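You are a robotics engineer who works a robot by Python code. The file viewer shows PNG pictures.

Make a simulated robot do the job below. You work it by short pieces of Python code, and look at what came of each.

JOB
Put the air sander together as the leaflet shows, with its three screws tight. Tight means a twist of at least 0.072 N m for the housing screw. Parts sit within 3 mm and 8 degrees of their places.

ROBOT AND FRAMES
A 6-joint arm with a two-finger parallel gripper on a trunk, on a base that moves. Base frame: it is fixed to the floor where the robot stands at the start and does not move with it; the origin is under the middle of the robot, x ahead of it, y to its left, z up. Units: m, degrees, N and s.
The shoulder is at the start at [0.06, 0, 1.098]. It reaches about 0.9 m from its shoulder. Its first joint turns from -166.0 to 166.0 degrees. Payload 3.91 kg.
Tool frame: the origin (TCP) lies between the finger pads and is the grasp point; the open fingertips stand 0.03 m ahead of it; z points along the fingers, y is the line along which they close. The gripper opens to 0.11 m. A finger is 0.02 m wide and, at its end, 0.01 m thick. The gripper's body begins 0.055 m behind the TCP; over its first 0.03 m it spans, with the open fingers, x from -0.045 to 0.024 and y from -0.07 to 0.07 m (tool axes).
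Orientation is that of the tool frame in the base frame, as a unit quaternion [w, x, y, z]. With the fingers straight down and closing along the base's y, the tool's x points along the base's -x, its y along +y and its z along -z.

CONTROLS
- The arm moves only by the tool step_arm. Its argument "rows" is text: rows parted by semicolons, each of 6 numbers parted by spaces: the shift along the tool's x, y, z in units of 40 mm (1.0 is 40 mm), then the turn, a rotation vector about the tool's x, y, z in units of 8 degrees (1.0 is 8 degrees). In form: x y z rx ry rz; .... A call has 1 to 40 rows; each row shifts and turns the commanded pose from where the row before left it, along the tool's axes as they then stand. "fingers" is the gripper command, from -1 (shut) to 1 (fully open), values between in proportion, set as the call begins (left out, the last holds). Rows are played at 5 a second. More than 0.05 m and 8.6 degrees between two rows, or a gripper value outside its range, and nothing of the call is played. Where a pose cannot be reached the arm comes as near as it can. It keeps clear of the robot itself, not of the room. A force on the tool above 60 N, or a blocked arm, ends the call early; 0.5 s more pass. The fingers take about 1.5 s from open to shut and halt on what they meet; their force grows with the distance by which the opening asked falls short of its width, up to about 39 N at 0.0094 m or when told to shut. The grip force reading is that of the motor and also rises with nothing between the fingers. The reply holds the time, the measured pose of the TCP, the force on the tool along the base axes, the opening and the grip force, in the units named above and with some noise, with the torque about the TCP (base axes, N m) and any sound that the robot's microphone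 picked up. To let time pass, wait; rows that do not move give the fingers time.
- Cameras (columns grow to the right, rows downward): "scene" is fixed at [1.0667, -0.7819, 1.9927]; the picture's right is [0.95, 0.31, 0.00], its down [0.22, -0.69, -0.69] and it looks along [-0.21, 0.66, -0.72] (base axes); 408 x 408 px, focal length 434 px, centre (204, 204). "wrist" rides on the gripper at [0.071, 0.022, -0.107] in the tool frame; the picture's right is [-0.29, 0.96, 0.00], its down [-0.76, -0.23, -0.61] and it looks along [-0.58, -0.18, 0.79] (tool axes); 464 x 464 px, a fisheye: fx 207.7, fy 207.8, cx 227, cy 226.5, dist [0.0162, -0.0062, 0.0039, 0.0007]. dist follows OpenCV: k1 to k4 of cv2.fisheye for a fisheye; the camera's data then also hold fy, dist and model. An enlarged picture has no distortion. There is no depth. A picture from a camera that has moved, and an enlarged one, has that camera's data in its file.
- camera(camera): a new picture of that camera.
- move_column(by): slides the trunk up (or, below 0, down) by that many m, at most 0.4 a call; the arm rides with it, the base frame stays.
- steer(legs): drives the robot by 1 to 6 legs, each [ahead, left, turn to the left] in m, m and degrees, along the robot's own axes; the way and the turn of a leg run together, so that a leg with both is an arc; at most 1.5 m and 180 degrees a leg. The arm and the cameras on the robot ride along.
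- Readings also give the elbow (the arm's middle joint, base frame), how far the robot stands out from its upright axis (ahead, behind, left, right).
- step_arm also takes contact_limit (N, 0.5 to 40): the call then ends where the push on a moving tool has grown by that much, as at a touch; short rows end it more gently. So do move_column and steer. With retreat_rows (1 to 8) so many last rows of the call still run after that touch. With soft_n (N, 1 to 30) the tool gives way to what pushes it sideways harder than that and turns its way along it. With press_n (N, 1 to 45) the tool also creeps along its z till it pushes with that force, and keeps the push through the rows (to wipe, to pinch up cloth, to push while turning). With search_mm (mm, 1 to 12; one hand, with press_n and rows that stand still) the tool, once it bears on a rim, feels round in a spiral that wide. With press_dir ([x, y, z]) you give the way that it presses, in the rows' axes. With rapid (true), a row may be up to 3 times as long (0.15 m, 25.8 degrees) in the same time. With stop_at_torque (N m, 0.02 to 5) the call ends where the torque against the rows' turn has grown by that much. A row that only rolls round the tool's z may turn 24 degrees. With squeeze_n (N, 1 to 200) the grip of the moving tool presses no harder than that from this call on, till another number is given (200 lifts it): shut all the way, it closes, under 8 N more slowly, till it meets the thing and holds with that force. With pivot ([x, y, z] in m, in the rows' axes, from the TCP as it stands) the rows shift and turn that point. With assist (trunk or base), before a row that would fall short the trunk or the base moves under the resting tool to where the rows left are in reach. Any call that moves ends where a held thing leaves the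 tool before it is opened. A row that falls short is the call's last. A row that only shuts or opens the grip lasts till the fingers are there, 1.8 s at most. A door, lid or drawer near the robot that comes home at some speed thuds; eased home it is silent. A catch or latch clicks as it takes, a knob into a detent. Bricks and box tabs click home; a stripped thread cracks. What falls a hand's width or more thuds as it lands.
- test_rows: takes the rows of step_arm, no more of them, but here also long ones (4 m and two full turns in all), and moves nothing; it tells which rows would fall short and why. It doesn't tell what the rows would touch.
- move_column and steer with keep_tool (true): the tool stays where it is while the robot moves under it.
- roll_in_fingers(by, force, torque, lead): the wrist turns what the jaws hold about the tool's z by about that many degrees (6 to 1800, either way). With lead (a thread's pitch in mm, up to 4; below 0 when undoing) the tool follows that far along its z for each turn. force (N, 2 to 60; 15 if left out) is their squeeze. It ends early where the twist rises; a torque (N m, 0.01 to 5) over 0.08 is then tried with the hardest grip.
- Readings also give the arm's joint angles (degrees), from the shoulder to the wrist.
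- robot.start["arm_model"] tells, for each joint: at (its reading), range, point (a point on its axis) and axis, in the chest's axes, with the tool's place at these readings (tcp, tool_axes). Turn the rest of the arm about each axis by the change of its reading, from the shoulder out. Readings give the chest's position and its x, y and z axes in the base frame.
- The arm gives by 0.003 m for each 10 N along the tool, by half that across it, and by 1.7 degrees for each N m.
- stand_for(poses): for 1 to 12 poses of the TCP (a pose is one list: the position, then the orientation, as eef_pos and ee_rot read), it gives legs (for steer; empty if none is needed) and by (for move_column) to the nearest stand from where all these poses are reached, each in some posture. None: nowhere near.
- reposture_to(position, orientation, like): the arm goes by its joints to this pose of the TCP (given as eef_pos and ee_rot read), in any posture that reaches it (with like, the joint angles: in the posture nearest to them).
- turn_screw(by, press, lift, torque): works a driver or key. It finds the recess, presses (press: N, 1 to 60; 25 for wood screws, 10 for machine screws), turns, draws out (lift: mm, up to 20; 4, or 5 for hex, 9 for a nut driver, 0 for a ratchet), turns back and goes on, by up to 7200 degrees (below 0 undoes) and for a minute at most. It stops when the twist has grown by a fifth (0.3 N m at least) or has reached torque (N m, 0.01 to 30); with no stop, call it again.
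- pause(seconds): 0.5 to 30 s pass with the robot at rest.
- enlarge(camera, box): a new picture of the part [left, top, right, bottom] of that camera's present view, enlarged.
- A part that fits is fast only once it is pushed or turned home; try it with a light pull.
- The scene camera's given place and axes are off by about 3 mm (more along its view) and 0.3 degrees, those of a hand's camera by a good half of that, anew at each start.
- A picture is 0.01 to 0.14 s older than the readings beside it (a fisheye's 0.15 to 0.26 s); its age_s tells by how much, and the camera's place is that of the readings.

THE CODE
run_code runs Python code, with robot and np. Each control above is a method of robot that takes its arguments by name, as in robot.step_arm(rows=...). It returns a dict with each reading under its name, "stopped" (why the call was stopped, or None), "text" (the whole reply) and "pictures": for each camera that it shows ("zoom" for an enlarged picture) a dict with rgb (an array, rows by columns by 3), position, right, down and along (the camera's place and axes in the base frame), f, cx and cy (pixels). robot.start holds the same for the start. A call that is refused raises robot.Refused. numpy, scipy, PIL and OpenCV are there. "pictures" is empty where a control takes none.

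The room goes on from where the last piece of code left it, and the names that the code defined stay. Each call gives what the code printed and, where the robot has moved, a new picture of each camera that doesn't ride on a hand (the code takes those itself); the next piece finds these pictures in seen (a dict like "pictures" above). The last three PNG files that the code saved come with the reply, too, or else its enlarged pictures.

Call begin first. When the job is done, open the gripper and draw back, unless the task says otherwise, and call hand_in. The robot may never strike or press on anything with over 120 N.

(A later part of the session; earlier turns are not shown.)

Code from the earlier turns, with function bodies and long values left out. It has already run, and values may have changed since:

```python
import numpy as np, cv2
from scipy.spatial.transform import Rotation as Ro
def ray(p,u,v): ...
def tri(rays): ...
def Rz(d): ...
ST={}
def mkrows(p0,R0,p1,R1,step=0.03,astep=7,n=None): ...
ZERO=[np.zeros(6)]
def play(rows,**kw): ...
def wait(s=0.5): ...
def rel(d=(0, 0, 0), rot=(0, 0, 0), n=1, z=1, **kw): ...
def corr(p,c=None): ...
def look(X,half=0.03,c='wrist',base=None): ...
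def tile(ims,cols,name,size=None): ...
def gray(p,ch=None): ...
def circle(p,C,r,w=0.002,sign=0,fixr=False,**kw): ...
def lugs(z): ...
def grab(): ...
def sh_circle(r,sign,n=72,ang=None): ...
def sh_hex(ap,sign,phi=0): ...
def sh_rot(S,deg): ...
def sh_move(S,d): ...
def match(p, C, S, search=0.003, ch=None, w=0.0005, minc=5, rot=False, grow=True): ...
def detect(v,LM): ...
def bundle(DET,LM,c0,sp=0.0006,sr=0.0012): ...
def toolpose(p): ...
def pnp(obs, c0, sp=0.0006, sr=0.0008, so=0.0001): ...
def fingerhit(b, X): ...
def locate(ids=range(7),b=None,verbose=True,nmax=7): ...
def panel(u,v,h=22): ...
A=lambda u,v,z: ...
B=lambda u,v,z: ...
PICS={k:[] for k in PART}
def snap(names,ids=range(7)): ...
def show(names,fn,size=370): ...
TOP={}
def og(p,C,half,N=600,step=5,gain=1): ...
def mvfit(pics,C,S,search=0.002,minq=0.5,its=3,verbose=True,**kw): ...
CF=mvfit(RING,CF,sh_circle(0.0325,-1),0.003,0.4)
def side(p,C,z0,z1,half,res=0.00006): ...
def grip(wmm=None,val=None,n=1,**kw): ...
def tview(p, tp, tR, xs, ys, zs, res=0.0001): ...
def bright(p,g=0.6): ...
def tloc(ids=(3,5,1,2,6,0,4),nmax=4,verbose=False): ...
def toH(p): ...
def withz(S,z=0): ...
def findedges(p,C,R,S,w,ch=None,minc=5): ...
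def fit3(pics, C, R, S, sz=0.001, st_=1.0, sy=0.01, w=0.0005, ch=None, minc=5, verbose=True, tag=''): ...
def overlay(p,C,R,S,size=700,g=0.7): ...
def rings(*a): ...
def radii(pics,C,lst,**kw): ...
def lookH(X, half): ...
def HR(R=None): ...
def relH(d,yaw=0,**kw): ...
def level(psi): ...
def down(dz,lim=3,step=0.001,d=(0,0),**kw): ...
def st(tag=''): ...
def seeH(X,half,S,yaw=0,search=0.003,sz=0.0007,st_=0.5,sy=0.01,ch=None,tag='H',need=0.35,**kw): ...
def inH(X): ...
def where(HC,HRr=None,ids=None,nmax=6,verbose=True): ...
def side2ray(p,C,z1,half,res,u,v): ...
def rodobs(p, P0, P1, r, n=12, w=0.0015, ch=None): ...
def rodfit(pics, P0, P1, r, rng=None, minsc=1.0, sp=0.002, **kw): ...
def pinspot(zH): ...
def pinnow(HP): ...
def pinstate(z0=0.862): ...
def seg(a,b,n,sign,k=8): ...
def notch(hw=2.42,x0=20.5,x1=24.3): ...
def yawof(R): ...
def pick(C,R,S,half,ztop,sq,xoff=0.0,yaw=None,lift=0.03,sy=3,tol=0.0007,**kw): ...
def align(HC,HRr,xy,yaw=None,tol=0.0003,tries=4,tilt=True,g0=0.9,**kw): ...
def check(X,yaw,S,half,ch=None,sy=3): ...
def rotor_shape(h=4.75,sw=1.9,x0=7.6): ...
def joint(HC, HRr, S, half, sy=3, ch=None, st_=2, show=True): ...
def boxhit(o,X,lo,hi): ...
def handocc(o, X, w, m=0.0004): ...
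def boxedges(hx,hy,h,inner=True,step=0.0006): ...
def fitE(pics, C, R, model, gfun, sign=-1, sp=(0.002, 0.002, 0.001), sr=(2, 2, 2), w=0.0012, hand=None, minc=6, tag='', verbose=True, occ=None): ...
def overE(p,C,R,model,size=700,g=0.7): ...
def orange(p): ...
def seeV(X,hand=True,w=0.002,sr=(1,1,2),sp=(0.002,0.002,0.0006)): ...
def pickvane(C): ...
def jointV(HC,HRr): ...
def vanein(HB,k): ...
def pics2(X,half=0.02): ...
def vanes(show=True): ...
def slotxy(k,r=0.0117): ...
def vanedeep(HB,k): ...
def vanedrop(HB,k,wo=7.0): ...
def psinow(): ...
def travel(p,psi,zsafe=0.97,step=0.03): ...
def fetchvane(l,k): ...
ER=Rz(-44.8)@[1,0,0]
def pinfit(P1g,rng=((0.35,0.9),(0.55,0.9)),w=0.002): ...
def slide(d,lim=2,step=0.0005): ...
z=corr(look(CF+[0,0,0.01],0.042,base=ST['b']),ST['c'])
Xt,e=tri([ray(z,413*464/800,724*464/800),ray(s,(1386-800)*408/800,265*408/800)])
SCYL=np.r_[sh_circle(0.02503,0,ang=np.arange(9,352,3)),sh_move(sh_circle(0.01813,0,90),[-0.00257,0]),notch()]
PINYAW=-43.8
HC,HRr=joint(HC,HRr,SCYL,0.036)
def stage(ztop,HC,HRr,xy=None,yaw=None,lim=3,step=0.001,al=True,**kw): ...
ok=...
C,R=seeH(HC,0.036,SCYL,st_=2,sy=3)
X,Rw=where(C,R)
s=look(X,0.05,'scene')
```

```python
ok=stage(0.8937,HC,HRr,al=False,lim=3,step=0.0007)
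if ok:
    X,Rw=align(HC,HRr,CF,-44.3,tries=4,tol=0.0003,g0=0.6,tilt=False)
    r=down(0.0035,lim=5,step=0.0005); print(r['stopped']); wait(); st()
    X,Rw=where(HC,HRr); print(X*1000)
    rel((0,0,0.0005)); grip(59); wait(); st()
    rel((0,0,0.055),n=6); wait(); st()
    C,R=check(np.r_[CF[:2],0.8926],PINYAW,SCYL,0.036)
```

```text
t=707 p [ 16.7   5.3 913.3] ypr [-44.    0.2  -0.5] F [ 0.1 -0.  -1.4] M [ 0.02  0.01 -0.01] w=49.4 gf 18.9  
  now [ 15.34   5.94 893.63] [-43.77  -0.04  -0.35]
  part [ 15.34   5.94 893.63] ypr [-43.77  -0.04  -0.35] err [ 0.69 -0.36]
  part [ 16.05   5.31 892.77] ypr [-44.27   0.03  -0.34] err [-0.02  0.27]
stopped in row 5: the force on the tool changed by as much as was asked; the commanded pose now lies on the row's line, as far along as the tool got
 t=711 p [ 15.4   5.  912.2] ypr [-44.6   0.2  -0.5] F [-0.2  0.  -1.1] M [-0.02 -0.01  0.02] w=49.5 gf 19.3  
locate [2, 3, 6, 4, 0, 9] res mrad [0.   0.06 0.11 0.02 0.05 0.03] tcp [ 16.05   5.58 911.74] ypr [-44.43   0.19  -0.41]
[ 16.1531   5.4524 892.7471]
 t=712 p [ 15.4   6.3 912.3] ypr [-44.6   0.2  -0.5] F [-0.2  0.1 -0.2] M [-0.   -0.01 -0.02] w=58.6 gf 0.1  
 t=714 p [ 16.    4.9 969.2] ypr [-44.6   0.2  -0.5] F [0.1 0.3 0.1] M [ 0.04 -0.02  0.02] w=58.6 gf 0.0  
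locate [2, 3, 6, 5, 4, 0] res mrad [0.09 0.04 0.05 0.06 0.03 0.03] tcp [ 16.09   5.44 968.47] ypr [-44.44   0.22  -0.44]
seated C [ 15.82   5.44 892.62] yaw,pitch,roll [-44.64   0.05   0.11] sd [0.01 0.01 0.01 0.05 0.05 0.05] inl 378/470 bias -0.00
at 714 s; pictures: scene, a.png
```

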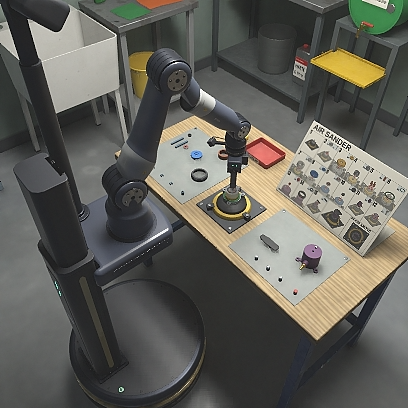

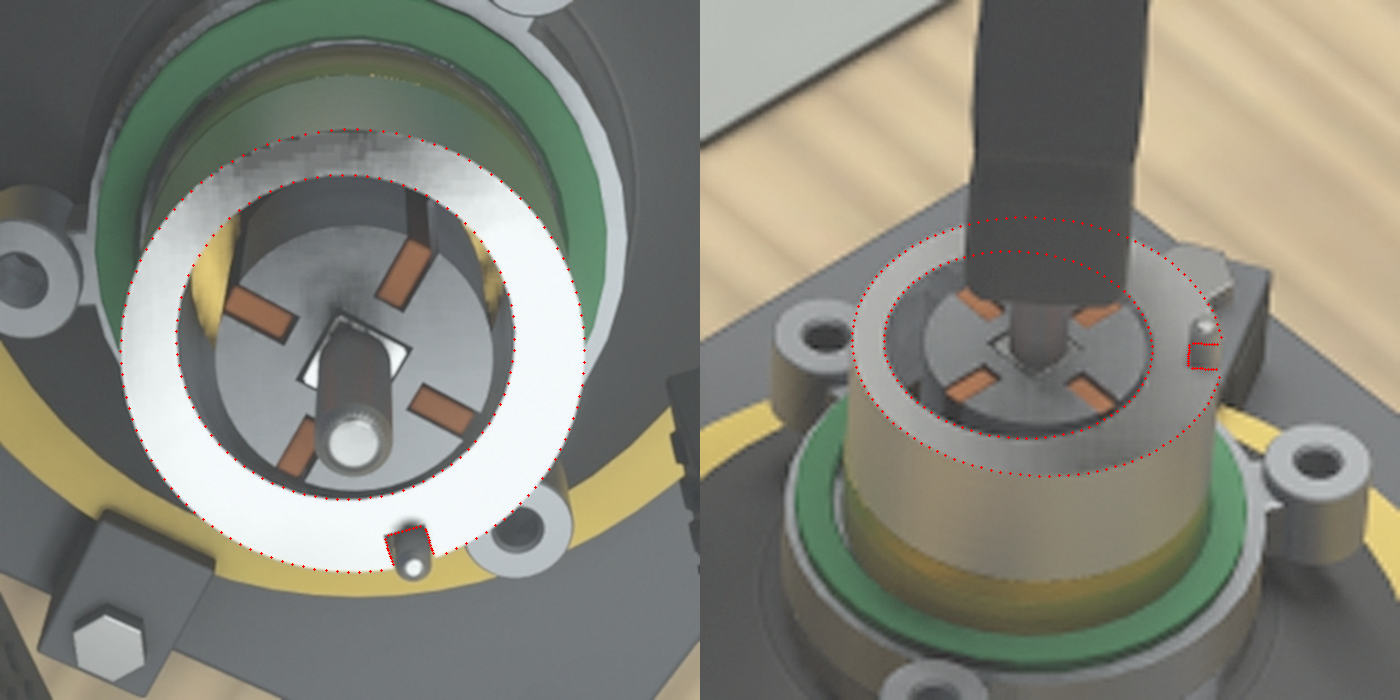

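```python
SBLUE=np.r_[sh_circle(0.02503,0,ang=np.arange(9,352,3)),sh_circle(0.0113,0,60),notch()]
C=mvfit(PICS['blue'],TOP['blue'],sh_rot(SBLUE,158.7),0.003,0.3,rot=True); TOP['blue']=C
grip(66)
travel([*C[:2],0.875],158.7,zsafe=0.97); wait(); st()
C,R=seeH(inH(TOP['blue']),0.036,SBLUE,sy=3)
print(circle(ST['h'],C,0.025,0.0006),circle(ST['h'],C,0.0113,0.0008))
s=look(TOP['blue'],0.04,'scene')
tile([overlay(ST['h'],C,R,SBLUE,800),bright(s,0.7)['rgb']],2,'a.png',800)
```

```text
[100.54 318.74 814.81] n 3 err [0.09 0.71 0.66] grow 0.05 turn -0.5
 t=725 p [102.1 318.4 875.4] ypr [158.6  -0.2   0.1] F [0.1 0.2 0. ] M [0.04 0.01 0.05] w=65.3 gf 0.0  
H C [  0.43   1.55 -60.15] yaw,pitch,roll [-0.11 -0.05  0.08] sd [0.04 0.02 0.1  0.11 0.12 0.07] inl 124/205 bias -0.00
(array([ 0.0004,  0.0016, -0.0601]), np.float64(0.025026308270322834), 0.011083751987703283, 79) (array([ 0.0004,  0.0016, -0.0601]), np.float64(0.011477022066940545), 0.01377473387971246, 90)
at 725 s; pictures: scene, a.png
```

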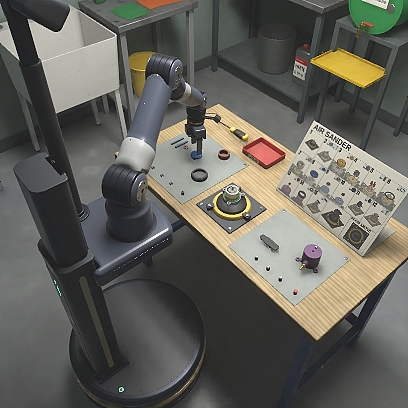

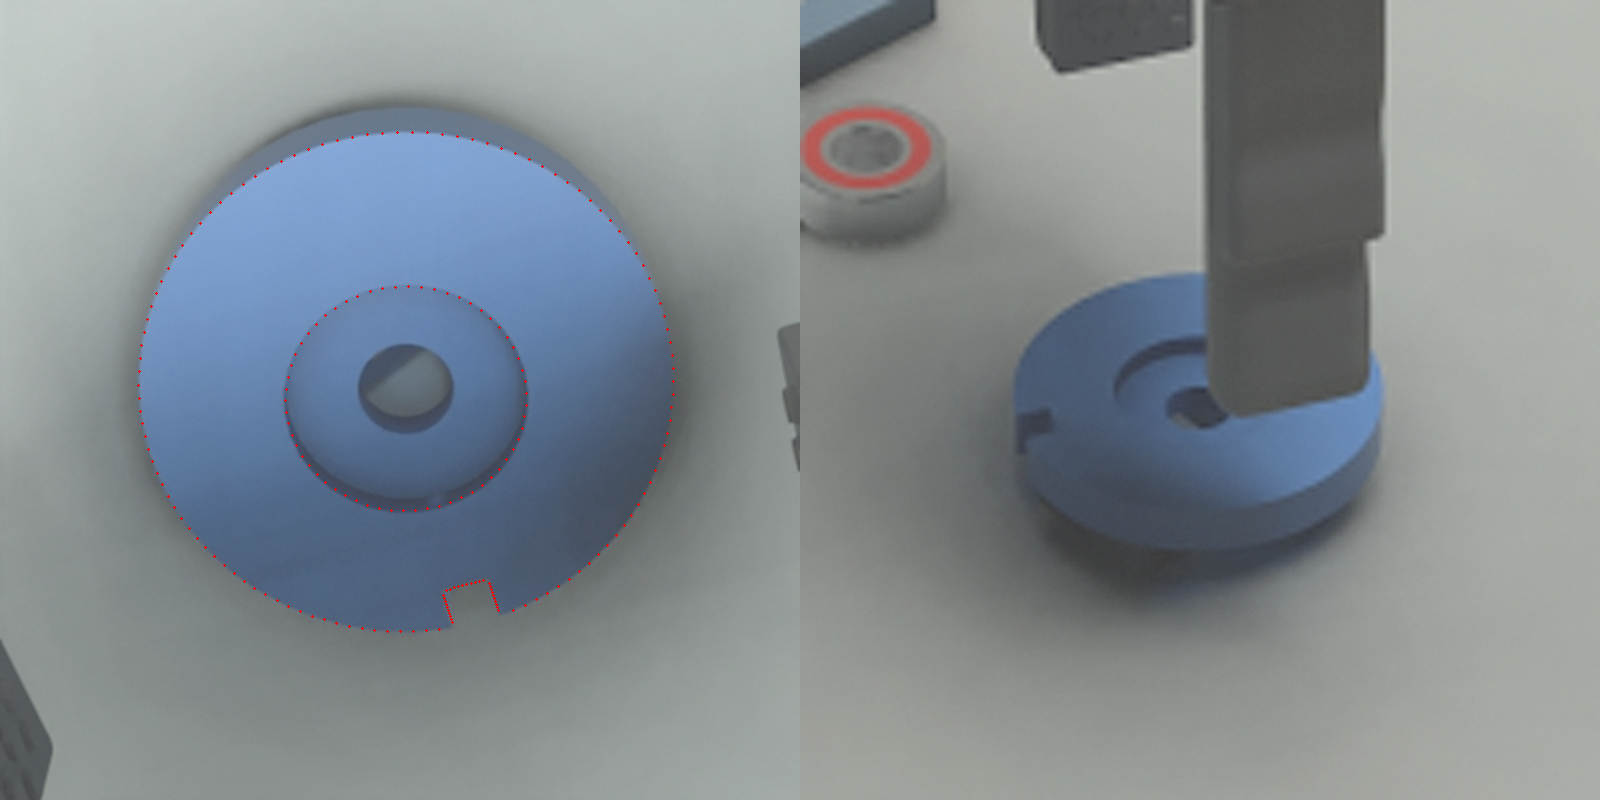

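```python
SBLUE=np.r_[sh_circle(0.02503,0,ang=np.arange(9,352,3)),sh_circle(0.01148,0,60),notch()]
HC,HRr=pick(C,R,SBLUE,0.036,-0.0252,20,yaw=0)
PINYAW=-44.2
travel(np.r_[CF[:2],0.952]-Rz(PINYAW)@[HC[0],HC[1],0],PINYAW,zsafe=0.975); wait(); st()
HC,HRr=seeH(HC,0.036,SBLUE,st_=2,sy=3)
HC,HRr=joint(HC,HRr,SBLUE,0.036)
```

```text
t=727 p [ 99.5 316.5 842.4] ypr [158.6  -0.2   0.1] F [ 0.3 -0.2 -0.2] M [-0.01  0.02 -0.01] w=65.3 gf 0.0  
H C [  0.06  -0.28 -25.42] yaw,pitch,roll [-0.25 -0.02  0.13] sd [0.04 0.02 0.08 0.09 0.09 0.07] inl 182/205 bias -0.00
 t=729 p [ 99.5 316.4 842.4] ypr [158.6  -0.2   0.1] F [ 0.1 -0.  -0.1] M [0.01 0.02 0.03] w=49.4 gf 18.5  
 t=732 p [101.4 315.8 870.6] ypr [158.6  -0.2   0.1] F [ 0.  -0.1 -0.2] M [-0.    0.06 -0.01] w=49.4 gf 18.1  
H C [  0.41   0.18 -25.7 ] yaw,pitch,roll [-0.13 -0.25  0.09] sd [0.04 0.02 0.08 0.08 0.09 0.07] inl 176/205 bias 0.00
 t=743 p [ 15.6   3.2 952.9] ypr [-44.4  -0.1   0.1] F [-0.   0.1 -0.1] M [-0.01  0.03  0.  ] w=49.4 gf 18.4  
H C [  0.36   0.19 -25.65] yaw,pitch,roll [-0.01 -0.16  0.13] sd [0.04 0.02 0.09 0.09 0.1  0.1 ] inl 158/205 bias 0.00
locate [2, 3, 6, 4, 0, 1] res mrad [0.14 0.08 0.07 0.03 0.03 0.06] tcp [ 16.22   4.89 952.77] ypr [-44.26  -0.12   0.13]
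joint C [ 16.67   4.83 927.11] yaw,pitch,roll [-44.25  -0.33   0.1 ] sd [0.01 0.01 0.02 0.05 0.05 0.08] inl 258/410 bias 0.00
in hand [  0.37   0.19 -25.66] [ 0.01 -0.17  0.12]
at 743 s; pictures: scene, a.png
```

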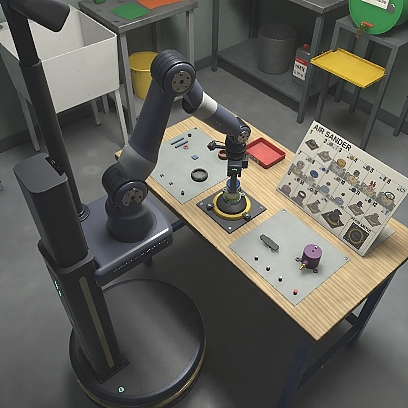

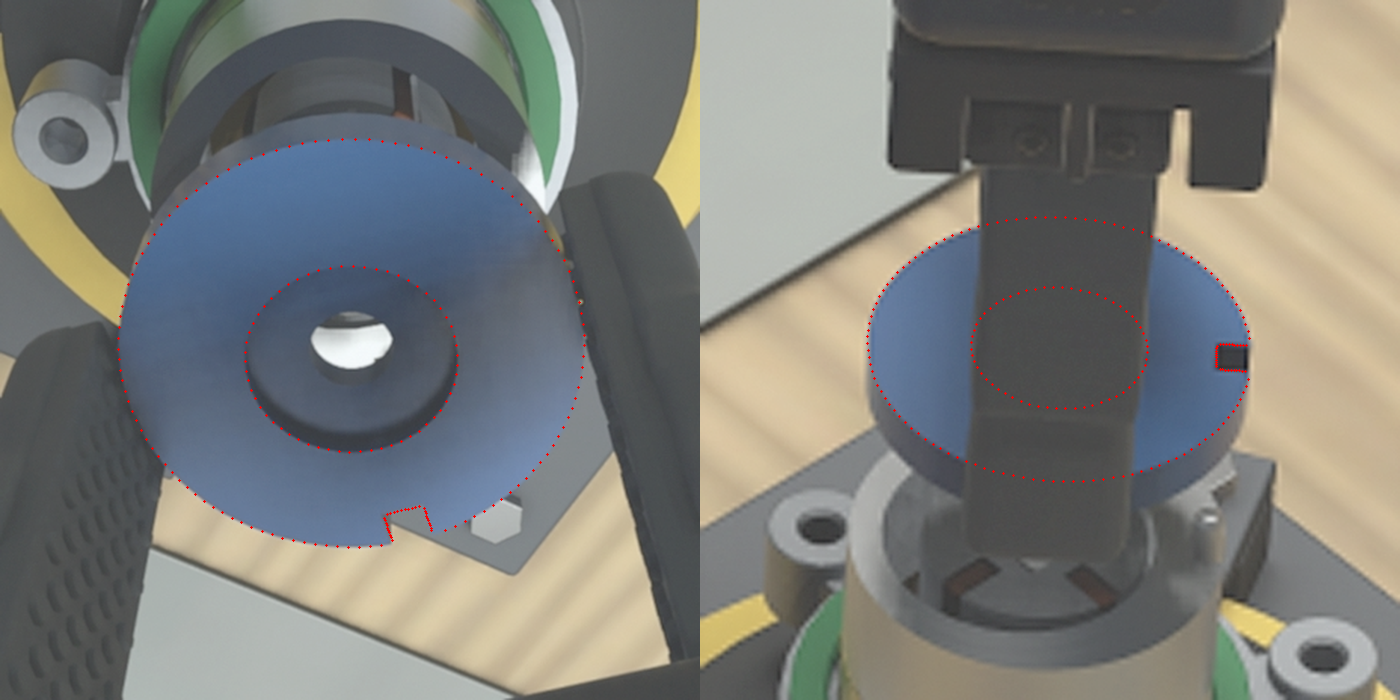

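```python
ok=stage(0.9085,HC,HRr,xy=CF[:2]-ER[:2]*0.0001,yaw=PINYAW,tries=4,tol=0.0003,step=0.0008,tilt=False)
if ok: ok=stage(0.9015,HC,HRr,xy=CF[:2]-ER[:2]*0.0002,yaw=PINYAW,tries=4,tol=0.0003,g0=0.6,lim=2.5,step=0.0005,tilt=False)
if ok:
    r=down(0.003,lim=5,step=0.0005); print(r['stopped']); wait(); st()
    X,Rw=where(HC,HRr); print(X*1000)
if ok and X[2]<0.9013:
    rel((0,0,0.0005)); grip(59); wait(); st()
    rel((0,0,0.05),n=6); wait(); st()
    C,R=check(np.r_[CF[:2],0.9006],PINYAW,SBLUE,0.036)
else: _=pics2(np.r_[CF[:2],0.9],0.036)
```

```text
part [ 16.67   4.83 927.11] ypr [-44.25  -0.33   0.1 ] err [-0.71  0.83]
  part [ 15.55   5.38 926.43] ypr [-44.25  -0.36   0.1 ] err [0.41 0.27]
  part [ 15.4    5.77 926.48] ypr [-44.25  -0.36   0.1 ] err [ 0.56 -0.11]
  part [ 16.04   5.26 925.95] ypr [-44.25  -0.34   0.11] err [-0.08  0.4 ]
 t=753 p [ 16.7   5.2 934.8] ypr [-44.4  -0.1   0.1] F [-0.5 -0.3 -0.3] M [ 0.01 -0.01  0.  ] w=49.4 gf 18.1  
  now [ 16.47   5.97 908.87] [-44.25  -0.33   0.11]
  part [ 16.47   5.97 908.87] ypr [-44.25  -0.33   0.11] err [-0.58 -0.24]
  part [ 15.75   5.58 909.51] ypr [-44.25  -0.32   0.1 ] err [0.13 0.14]
 t=758 p [ 15.    5.6 926.4] ypr [-44.4  -0.1   0.1] F [-0.2  0.2 -0.4] M [ 0.01 -0.    0.01] w=49.4 gf 18.5  
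  now [ 16.27   5.33 900.5 ] [-44.25  -0.33   0.11]
stopped in row 3: the force on the tool changed by as much as was asked; the commanded pose now lies on the row's line, as far along as the tool got
 t=760 p [ 15.6   4.6 924.6] ypr [-44.4   0.   -0. ] F [ 0.1 -0.2 -0.2] M [-0.02 -0.    0.  ] w=49.4 gf 18.5  
locate [2, 3, 6, 4, 0, 1] res mrad [0.04 0.03 0.09 0.01 0.05 0.04] tcp [ 15.94   5.33 925.29] ypr [-44.26  -0.11   0.12]
[ 16.3825   5.2664 899.6327]
 t=762 p [ 15.6   5.  924.7] ypr [-44.4   0.   -0. ] F [-0.2  0.1 -0.2] M [ 0.01 -0.    0.02] w=59.4 gf 0.1  
 t=764 p [ 16.    5.  976.2] ypr [-44.4   0.   -0. ] F [0.3 0.2 0.3] M [ 0.   -0.02 -0.04] w=59.4 gf 0.1  
locate [2, 3, 6, 5, 4, 0] res mrad [0.05 0.   0.01 0.01 0.03 0.03] tcp [ 15.29   5.46 975.64] ypr [-44.27  -0.11   0.11]
seated C [ 15.79   5.48 899.65] yaw,pitch,roll [-44.27   0.1    0.2 ] sd [0.01 0.01 0.02 0.06 0.05 0.06] inl 317/410 bias 0.00
at 764 s; pictures: scene, a.png
```

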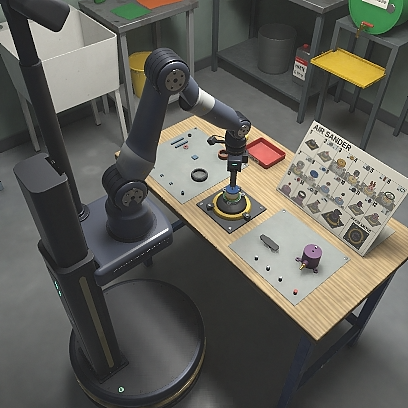

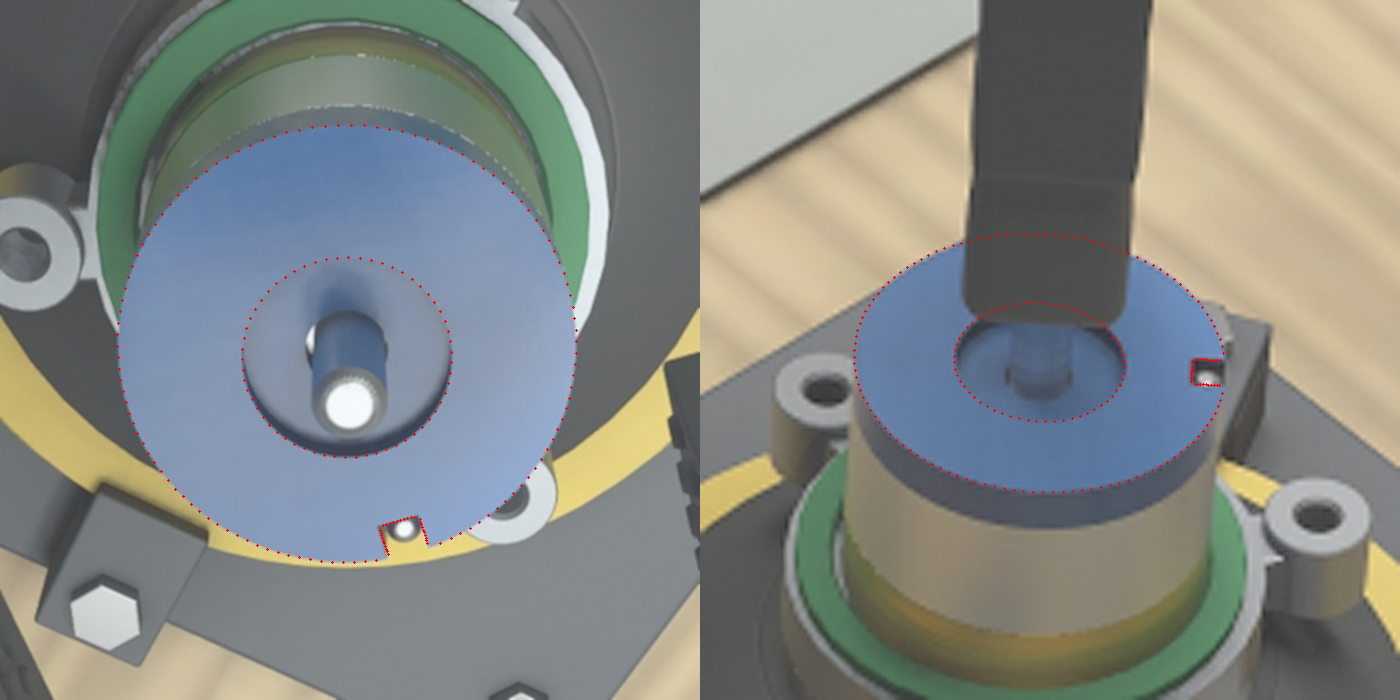

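```python
C=mvfit(PICS['red'],TOP['red'],rings((10.7,-1),(9.0,1),(6.4,-1),(5.0,1)),0.002,0.2,grow=False,ch=(0,1,0)); TOP['red']=C
radii(PICS['red'],C,[(10.7,-1),(9.0,1),(6.4,-1),(5.0,1)],ch=(0,1,0))
grip(36)
travel([*C[:2],0.86],90,zsafe=0.97); wait(); st()
SRED=rings((10.67,-1),(8.97,1),(6.4,-1),(5.0,1))
C,R=seeH(inH(TOP['red']),0.028,SRED,ch=(0,1,0))
overlay(ST['h'],C,R,SRED,800).save('a.png')
```

```text
[102.22 393.95 809.41] n 5 err [0.03 0.11 0.61 0.95 0.51] grow 0.0 turn 0.0
10.7 -1 [np.float64(10.64), np.float64(10.57), np.float64(10.67), np.float64(10.67), np.float64(10.64)]
9.0 1 [np.float64(8.95), np.float64(8.95), np.float64(8.93), np.float64(8.99), np.float64(8.97)]
6.4 -1 [np.float64(6.37), np.float64(6.37), np.float64(6.39), np.float64(6.38), np.float64(6.36)]
5.0 1 [np.float64(5.02), np.float64(5.01), np.float64(4.98), np.float64(5.02), np.float64(5.02)]
 t=772 p [100.3 393.2 861.7] ypr [89.9  0.2 -0.2] F [ 0. -0. -0.] M [-0.01  0.02 -0.04] w=35.3 gf 0.0  
H C [ -2.12  -2.15 -51.16] yaw,pitch,roll [ 0.    0.18 -0.24] sd [0.09 0.03 0.2  0.24 0.24 0.01] inl 163/288 bias 0.03
at 772 s; pictures: scene, a.png
```

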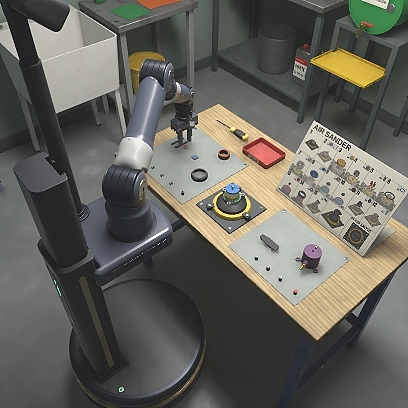

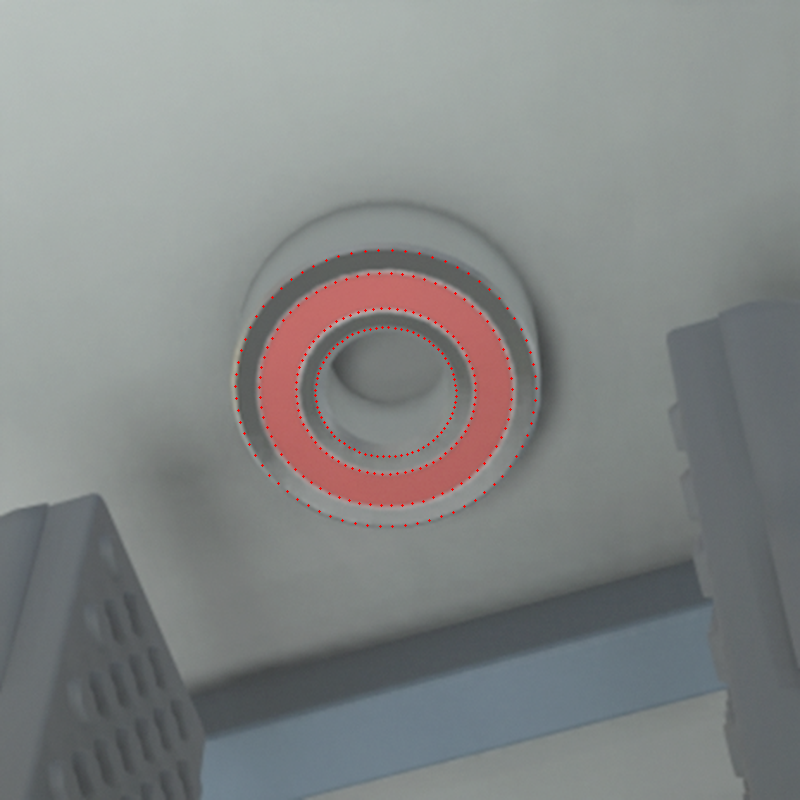

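```python
RED=(1,-1,0); SRED=rings((8.96,-1),(6.37,1))
C,R=seeH(C,0.02,SRED,ch=RED,sz=0.0005)
HC,HRr=pick(C,R,SRED,0.02,-0.0275,15,sy=0.01,ch=RED,sz=0.0005)
travel(np.r_[CF[:2],0.953]-Rz(-20)@[HC[0],HC[1],0],-20,zsafe=0.975); wait(); st()
HC,HRr=seeH(HC,0.02,SRED,ch=RED,st_=1)
HC2,HRr2=joint(HC,HRr,SRED,0.02,ch=RED,sy=0.01,st_=1)
```

```text
H C [ -2.31  -2.07 -50.69] yaw,pitch,roll [-0.   -0.24 -0.1 ] sd [0.09 0.03 0.2  0.25 0.24 0.01] inl 144/144 bias 0.02
 t=774 p [103.4 392.1 837.1] ypr [89.9  0.2 -0.2] F [-0.5 -0.2 -0.3] M [-0.02  0.03  0.02] w=35.3 gf 0.0  
H C [  0.18  -0.24 -26.85] yaw,pitch,roll [-0.   -0.23 -0.1 ] sd [0.1  0.03 0.18 0.22 0.21 0.01] inl 144/144 bias 0.02
 t=776 p [103.7 391.8 837.2] ypr [89.9  0.1 -0.1] F [-0.  -0.   0.2] M [0.03 0.02 0.01] w=20.9 gf 15.2  
 t=779 p [102.8 391.1 867.1] ypr [89.9  0.2 -0.1] F [ 0.1 -0.5 -0.4] M [-0.01  0.01 -0.02] w=20.9 gf 14.3  
H C [  0.11   0.16 -26.84] yaw,pitch,roll [-0.   -0.05  0.07] sd [0.1  0.03 0.19 0.24 0.24 0.01] inl 142/144 bias 0.01
 t=786 p [ 16.6   5.7 952.7] ypr [-19.9  -0.1  -0.1] F [-0.4 -0.1 -0. ] M [-0.01  0.02  0.01] w=20.9 gf 14.9  
H C [  0.12   0.11 -26.9 ] yaw,pitch,roll [ 0.   -0.12  0.13] sd [0.12 0.04 0.21 0.25 0.26 0.01] inl 138/144 bias 0.01
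locate [2, 3, 6, 5, 4, 0] res mrad [0.09 0.03 0.07 0.02 0.01 0.06] tcp [ 15.73   6.08 952.52] ypr [-19.89  -0.16  -0.01]
joint C [ 15.97   6.14 925.61] yaw,pitch,roll [-19.89  -0.15  -0.01] sd [0.02 0.01 0.04 0.21 0.18 0.01] inl 163/288 bias 0.01
in hand [  0.12   0.11 -26.9 ] [ 0.    0.01 -0.  ]
at 786 s; pictures: scene, a.png
```

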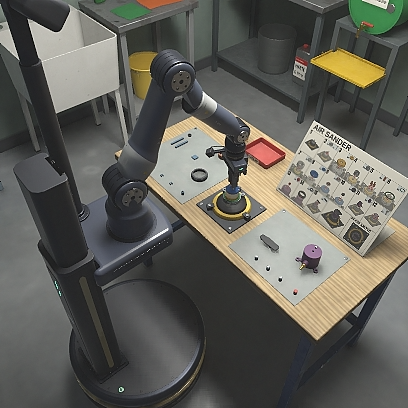

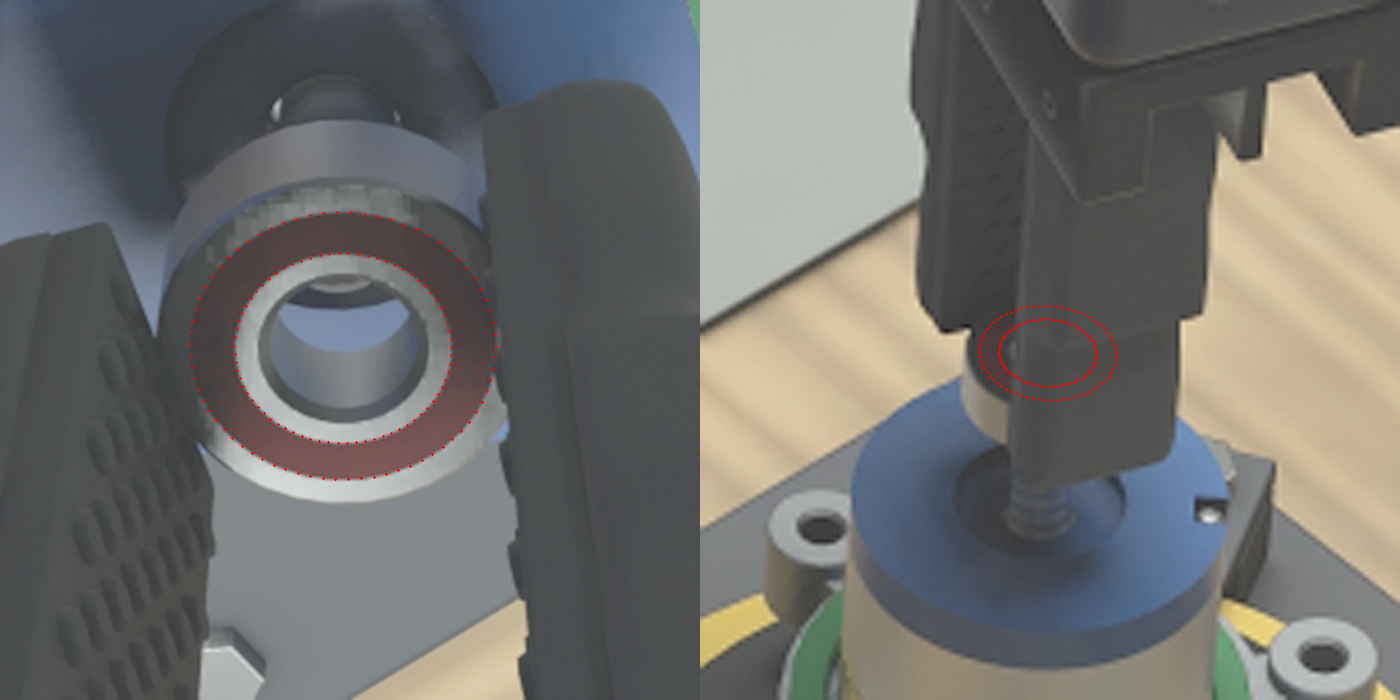

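```python
HRr=np.eye(3)
ok=stage(0.9095,HC,HRr,xy=CF[:2],tries=4,tol=0.0003,step=0.0007,g0=0.7,tilt=False)
if ok: ok=stage(0.9048,HC,HRr,xy=[0.01588,0.00552],tries=3,tol=0.0003,g0=0.6,lim=3,step=0.0005,tilt=False)
if ok:
    r=down(0.003,lim=6,step=0.0005); print(r['stopped']); wait(); st()
C,R=seeH(HC,0.02,SRED,ch=RED,st_=2); X,Rw=where(C,R); print(X*1000)
_=pics2(np.r_[CF[:2],0.903],0.026)
```

```text
part [ 15.96   6.14 925.61] ypr [-19.89  -0.16  -0.  ] err [ 0.07 -0.55]
  part [ 16.38   5.8  925.49] ypr [-19.9   -0.15   0.01] err [-0.35 -0.22]
  part [ 15.91   5.97 925.74] ypr [-19.9   -0.16  -0.01] err [ 0.12 -0.39]
  part [ 16.22   5.78 925.5 ] ypr [-19.89  -0.16  -0.01] err [-0.19 -0.2 ]
 t=796 p [ 15.2   4.  936.6] ypr [-19.9  -0.1  -0.1] F [ 0.3 -0.  -0.1] M [-0.02  0.02  0.01] w=20.9 gf 13.8  
  now [ 15.59   5.55 909.66] [-19.89  -0.17   0.01]
  part [ 15.59   5.56 909.66] ypr [-19.89  -0.17   0.01] err [ 0.29 -0.04]
 t=799 p [ 16.3   4.7 931.3] ypr [-19.9  -0.1  -0.1] F [ 0.3 -0.3  0. ] M [ 0.01 -0.   -0.02] w=20.9 gf 14.8  
  now [ 16.22   5.41 904.76] [-19.9   -0.14  -0.01]
stopped in row 6: the force on the tool changed by as much as was asked; the commanded pose now lies on the row's line, as far along as the tool got
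 t=801 p [ 16.3   4.9 931.2] ypr [-19.9  -0.2   0. ] F [-0.   0.5  1.5] M [ 0.   -0.04 -0.01] w=20.9 gf 13.8  
H C [  0.09   0.13 -26.83] yaw,pitch,roll [-0.    0.17  0.18] sd [0.12 0.04 0.22 0.26 0.28 0.01] inl 124/144 bias 0.01
locate [2, 3, 6, 5, 4, 0] res mrad [0.01 0.04 0.1  0.07 0.02 0.08] tcp [ 15.94   5.49 931.55] ypr [-19.89  -0.18   0.  ]
[ 16.1539   5.5764 904.7218]
at 801 s; pictures: scene, a.png
```

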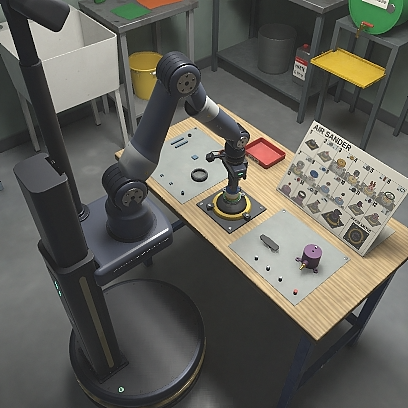

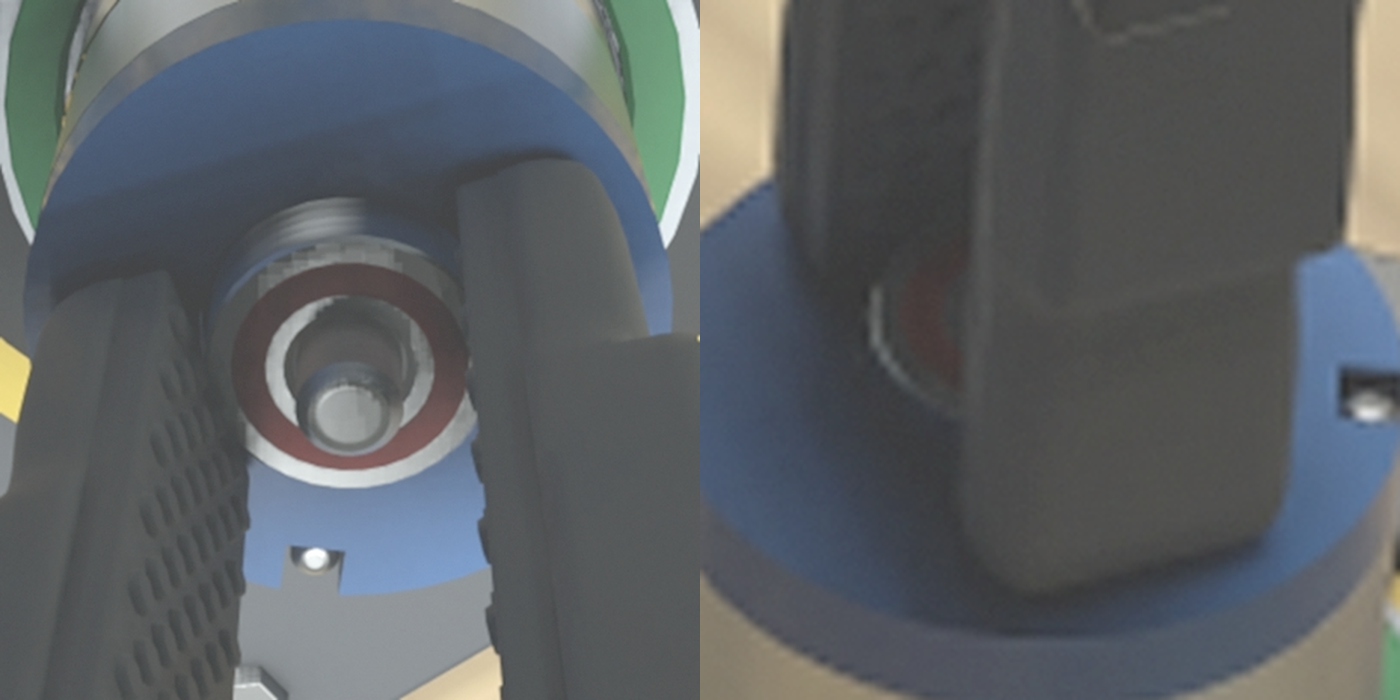

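```python
rel((0,0,0.0009)); wait(); st(); grip(30); wait(); st()
rel((0,0,0.045),n=5); grip(50); wait(); st()
C,R=check(np.r_[CF[:2],0.9046],0,SRED,0.03,ch=RED,sy=0.01)
Cs=np.array([0.168,0.4508,0.809])
tile([og(bright(p,0.6),Cs,0.012,600,2) for p in PICS['spacer']],2,'b.png')
```

```text
t=802 p [ 16.2   4.4 931.6] ypr [-19.9  -0.1   0.1] F [ 0.1  0.4 -0.1] M [0.01 0.01 0.01] w=20.9 gf 14.4  
 t=804 p [ 15.9   4.4 933.3] ypr [-19.9   0.   -0. ] F [-0.3 -0.3  0. ] M [-0.01 -0.01  0.01] w=34.9 gf 0.0  
 t=806 p [ 16.    5.7 978.1] ypr [-19.9   0.1  -0.1] F [ 0.1 -0.1  0.2] M [-0.01 -0.03  0.01] w=50.1 gf 0.1  
locate [2, 3, 6, 5, 4, 0] res mrad [0.05 0.03 0.01 0.02 0.04 0.02] tcp [ 15.54   5.24 977.78] ypr [-19.88   0.05  -0.07]
seated C [ 15.96   5.6  904.81] yaw,pitch,roll [ 0.   -0.33  0.2 ] sd [0.01 0.01 0.02 0.16 0.15 0.01] inl 253/288 bias -0.03
at 806 s; pictures: scene, a.png, b.png
```

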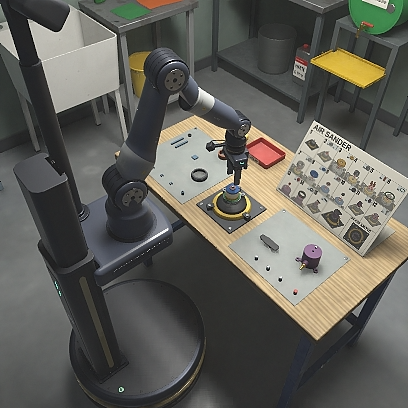

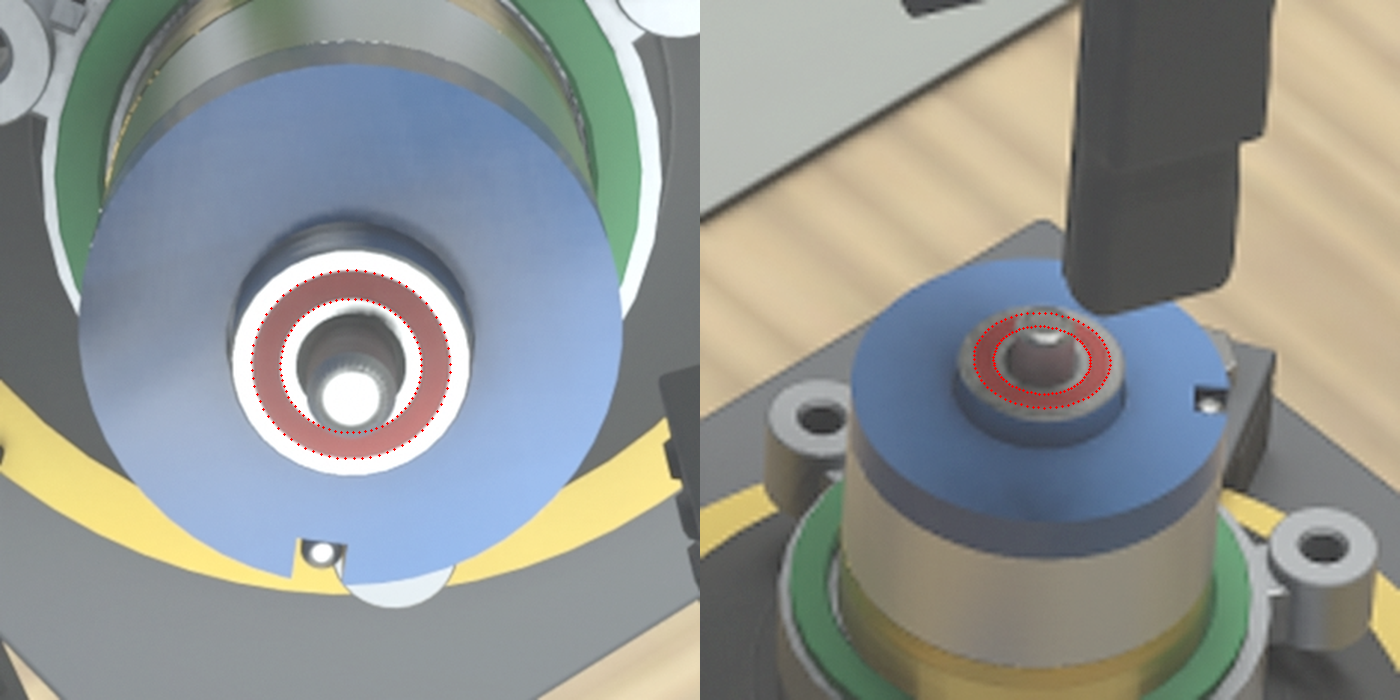

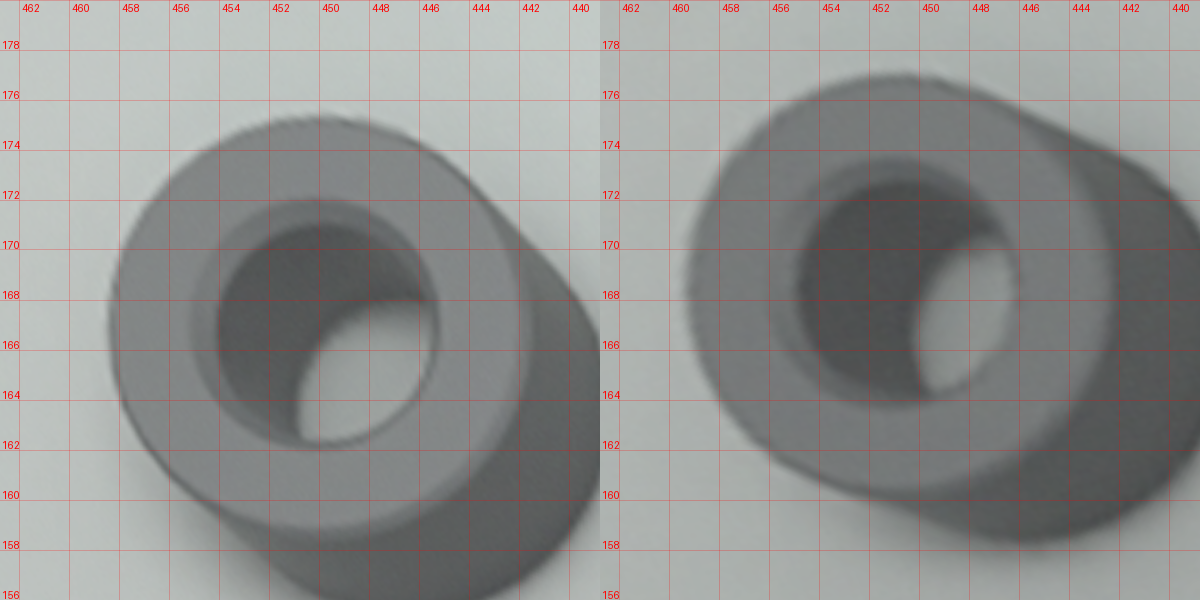

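```python
def cyledges(r,h,n=90,ch_=0.0):
    def f(o):
        th=np.arange(n)*2*np.pi/n; N=np.stack([np.cos(th),np.sin(th),0*th],1); T=np.stack([-np.sin(th),np.cos(th),0*th],1); face=N@o-r
        a=face<-0.002; b=face>0.002
        P=[N[a]*r+[0,0,-ch_],N[b]*r+[0,0,-h+ch_]]; TT=[T[a],T[b]]; NN=[N[a]+[0,0,1],N[b]+[0,0,-1]]
        d=np.hypot(o[0],o[1])
        if d>r*1.2:
            for s in(1,-1):
                t=np.arctan2(o[1],o[0])+s*np.arccos(r/d); nn=np.array([np.cos(t),np.sin(t),0]); zs=np.arange(-h+0.001,-0.0008,max(0.0007,h/25))
                P.append(nn*r+zs[:,None]*[0,0,1]); TT.append(np.tile([0,0,1.],(len(zs),1))); NN.append(np.tile(nn,(len(zs),1)))
        return np.concatenate(P),np.concatenate(TT),np.concatenate(NN)
    return f
dark=lambda p:-gray(p)
grip(32)
travel([0.168,0.4508,0.86],30,zsafe=0.975); wait(); st()
z=lookH(inH([0.168,0.4508,0.806]),0.018); h=toH(z); s=look([0.168,0.4508,0.806],0.04,'scene')
for hh in (0.008,0.009,0.010):
    C,R=fitE([h],inH([0.168,0.4508,0.8013+hh]),np.eye(3),cyledges(0.0085,hh,ch_=0.0003),dark,w=0.0025,sp=(0.003,0.003,0.0005),sr=(0.1,0.1,0.01),tag='h%.0f'%(hh*1000))
C,R=fitE([h],inH([0.168,0.4508,0.8103]),np.eye(3),cyledges(0.0085,0.009,ch_=0.0003),dark,w=0.0025,sp=(0.003,0.003,0.0005),sr=(0.1,0.1,0.01))
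tile([overE(h,C,R,cyledges(0.0085,0.009,ch_=0.0003),800),s['rgb']],2,'a.png',800)
```

```text
t=814 p [168.  452.3 859.3] ypr [30.4 -0.2  0.4] F [ 0.5 -0.1  0.3] M [ 0.03 -0.03 -0.01] w=31.3 gf 0.1  
h8 C [ -2.37  -3.01 -50.32] ypr [-0.    0.    0.01] sd [0.2  0.08 0.45 0.1  0.1  0.01] inl 72 [77] bias -0.10
h9 C [ -2.55  -2.97 -49.68] ypr [ 0.   -0.01  0.01] sd [0.2  0.08 0.45 0.1  0.1  0.01] inl 72 [76] bias -0.17
h10 C [ -3.    -2.78 -48.63] ypr [ 0. -0.  0.] sd [0.2  0.08 0.45 0.1  0.1  0.01] inl 46 [50] bias -0.16
 C [ -2.55  -2.97 -49.68] ypr [ 0.   -0.01  0.01] sd [0.2  0.08 0.45 0.1  0.1  0.01] inl 72 [76] bias -0.17
at 814 s; pictures: scene, a.png
```

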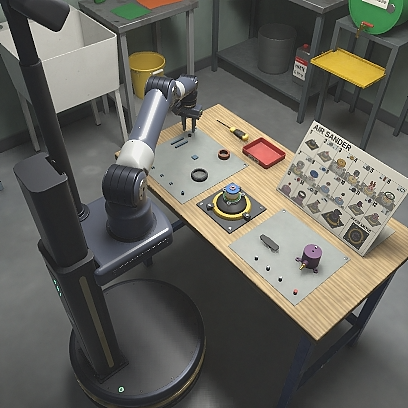

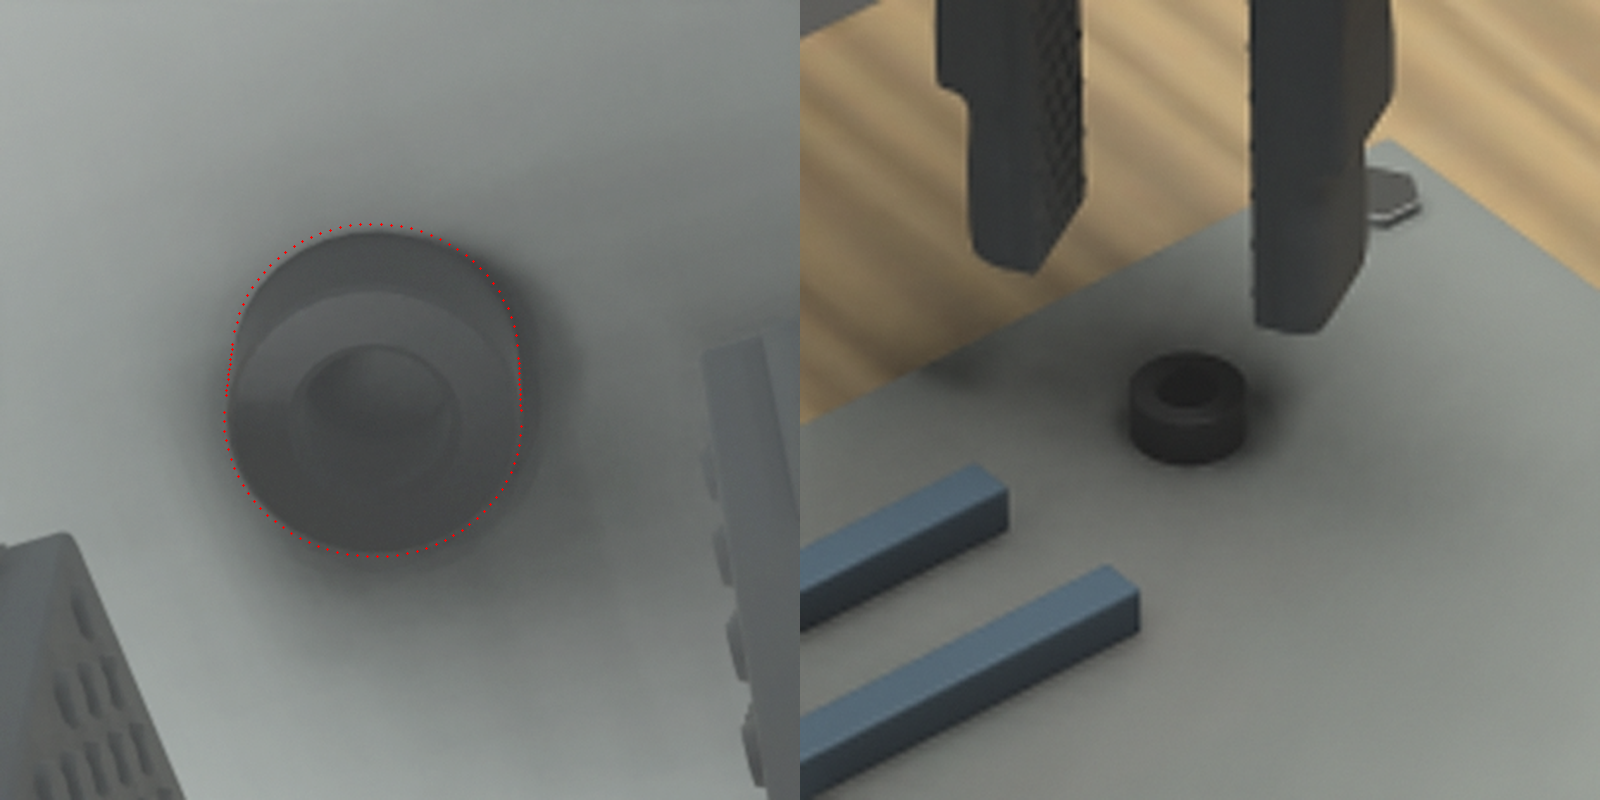

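```python
MSP=cyledges(0.00845,0.008,ch_=0.0003)
def seeE(X,M,gf,half,sp=(0.002,0.002,0.0005),sr=(0.1,0.1,0.01),w=0.0015,R0=np.eye(3),need=20,zoff=0.004,**kw):
    z=lookH(np.array(X)-[0,0,zoff],half); h=toH(z); ST['h']=h
    C,R=fitE([h],X,R0,M,gf,w=w,sr=sr,sp=sp,hand=(np.zeros(3),np.eye(3),ST['r']['grip_width']),tag='E',**kw)
    if ST['ninl']<need: overE(h,C,R,M).save('fail.png'); raise RuntimeError('not found')
    return C,R
def nudge(d):
    R_=ST['R']; play(mkrows(np.zeros(3),R_,np.r_[d[:2],0.0015+(d[2] if len(d)>2 else 0)],R_)+mkrows(np.zeros(3),R_,np.array([0,0,-0.0015]),R_,n=2)+ZERO); wait()
C=np.array([-0.00237,-0.00301,-0.0503])
relH([C[0],C[1]-0.00015,C[2]+0.0255],n=4,contact_limit=5); print(ST['r']['stopped']); wait(); st()
C,R=seeE([0,0,0.5*(-0.0255+0.8093-ST['p'][2])],MSP,dark,0.018,minc=3)
if abs(C[1]-0.00015)>0.0006: nudge(HR()@[0,(C[1]-0.00015)*0.8,0]); C,R=seeE([C[0],0,C[2]],MSP,dark,0.018,minc=3)
grip(val=-1,squeeze_n=15); wait(); st()
down(-0.03,lim=8,step=0.003); wait(); st()
HC,HRr=seeE([C[0],0.00015,C[2]],MSP,dark,0.018,sr=(0.3,0.5,0.01),minc=3); im=overE(ST['h'],HC,HRr,MSP)
travel(np.r_[CF[:2],0.955]-Rz(45)@[HC[0],HC[1],0],45,zsafe=0.975); wait(); st()
X,Rw=where(HC); z=corr(look(X,0.018,base=ST['b']),ST['c']); s=look(X,0.04,'scene')
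tile([im,overE(z,X,Rw,MSP),overE(s,X,Rw,MSP,1400).crop((350,350,1050,1050))],3,'a.png',640)
```

```text
None
 t=816 p [166.3 450.  836.2] ypr [30.4 -0.2  0.4] F [ 0.1 -0.2 -0. ] M [ 0.01 -0.02 -0.04] w=31.3 gf 0.1  
E C [  0.33  -0.65 -26.4 ] ypr [ 0.   -0.01 -0.  ] sd [0.24 0.08 0.44 0.1  0.1  0.01] inl 73 [83] bias -0.07
E C [ -0.35   0.39 -26.58] ypr [-0.   -0.01 -0.01] sd [0.23 0.08 0.44 0.1  0.1  0.01] inl 74 [85] bias -0.06
 t=819 p [168.6 449.8 834.8] ypr [30.4  0.1  0.1] F [0.2 0.  0.3] M [-0.01  0.   -0.02] w=15.9 gf 13.8  
 t=822 p [168.4 449.  865.8] ypr [30.4  0.1  0.1] F [0.1 0.3 0. ] M [-0.04 -0.01  0.01] w=15.9 gf 13.9  
E C [ -0.23  -0.01 -26.39] ypr [ 0.    0.05 -0.06] sd [0.24 0.08 0.44 0.28 0.47 0.01] inl 64 [67] bias 0.04
 t=829 p [ 14.2   4.8 954.3] ypr [44.7  0.1  0.1] F [ 0.1 -0.5 -0.1] M [ 0.01 -0.02  0.  ] w=15.9 gf 14.2  
locate [2, 3, 6, 5, 1, 9] res mrad [0.06 0.11 0.03 0.05 0.04 0.07] tcp [ 15.82   6.17 954.9 ] ypr [44.78  0.07  0.09]
at 829 s; pictures: scene, a.png
```

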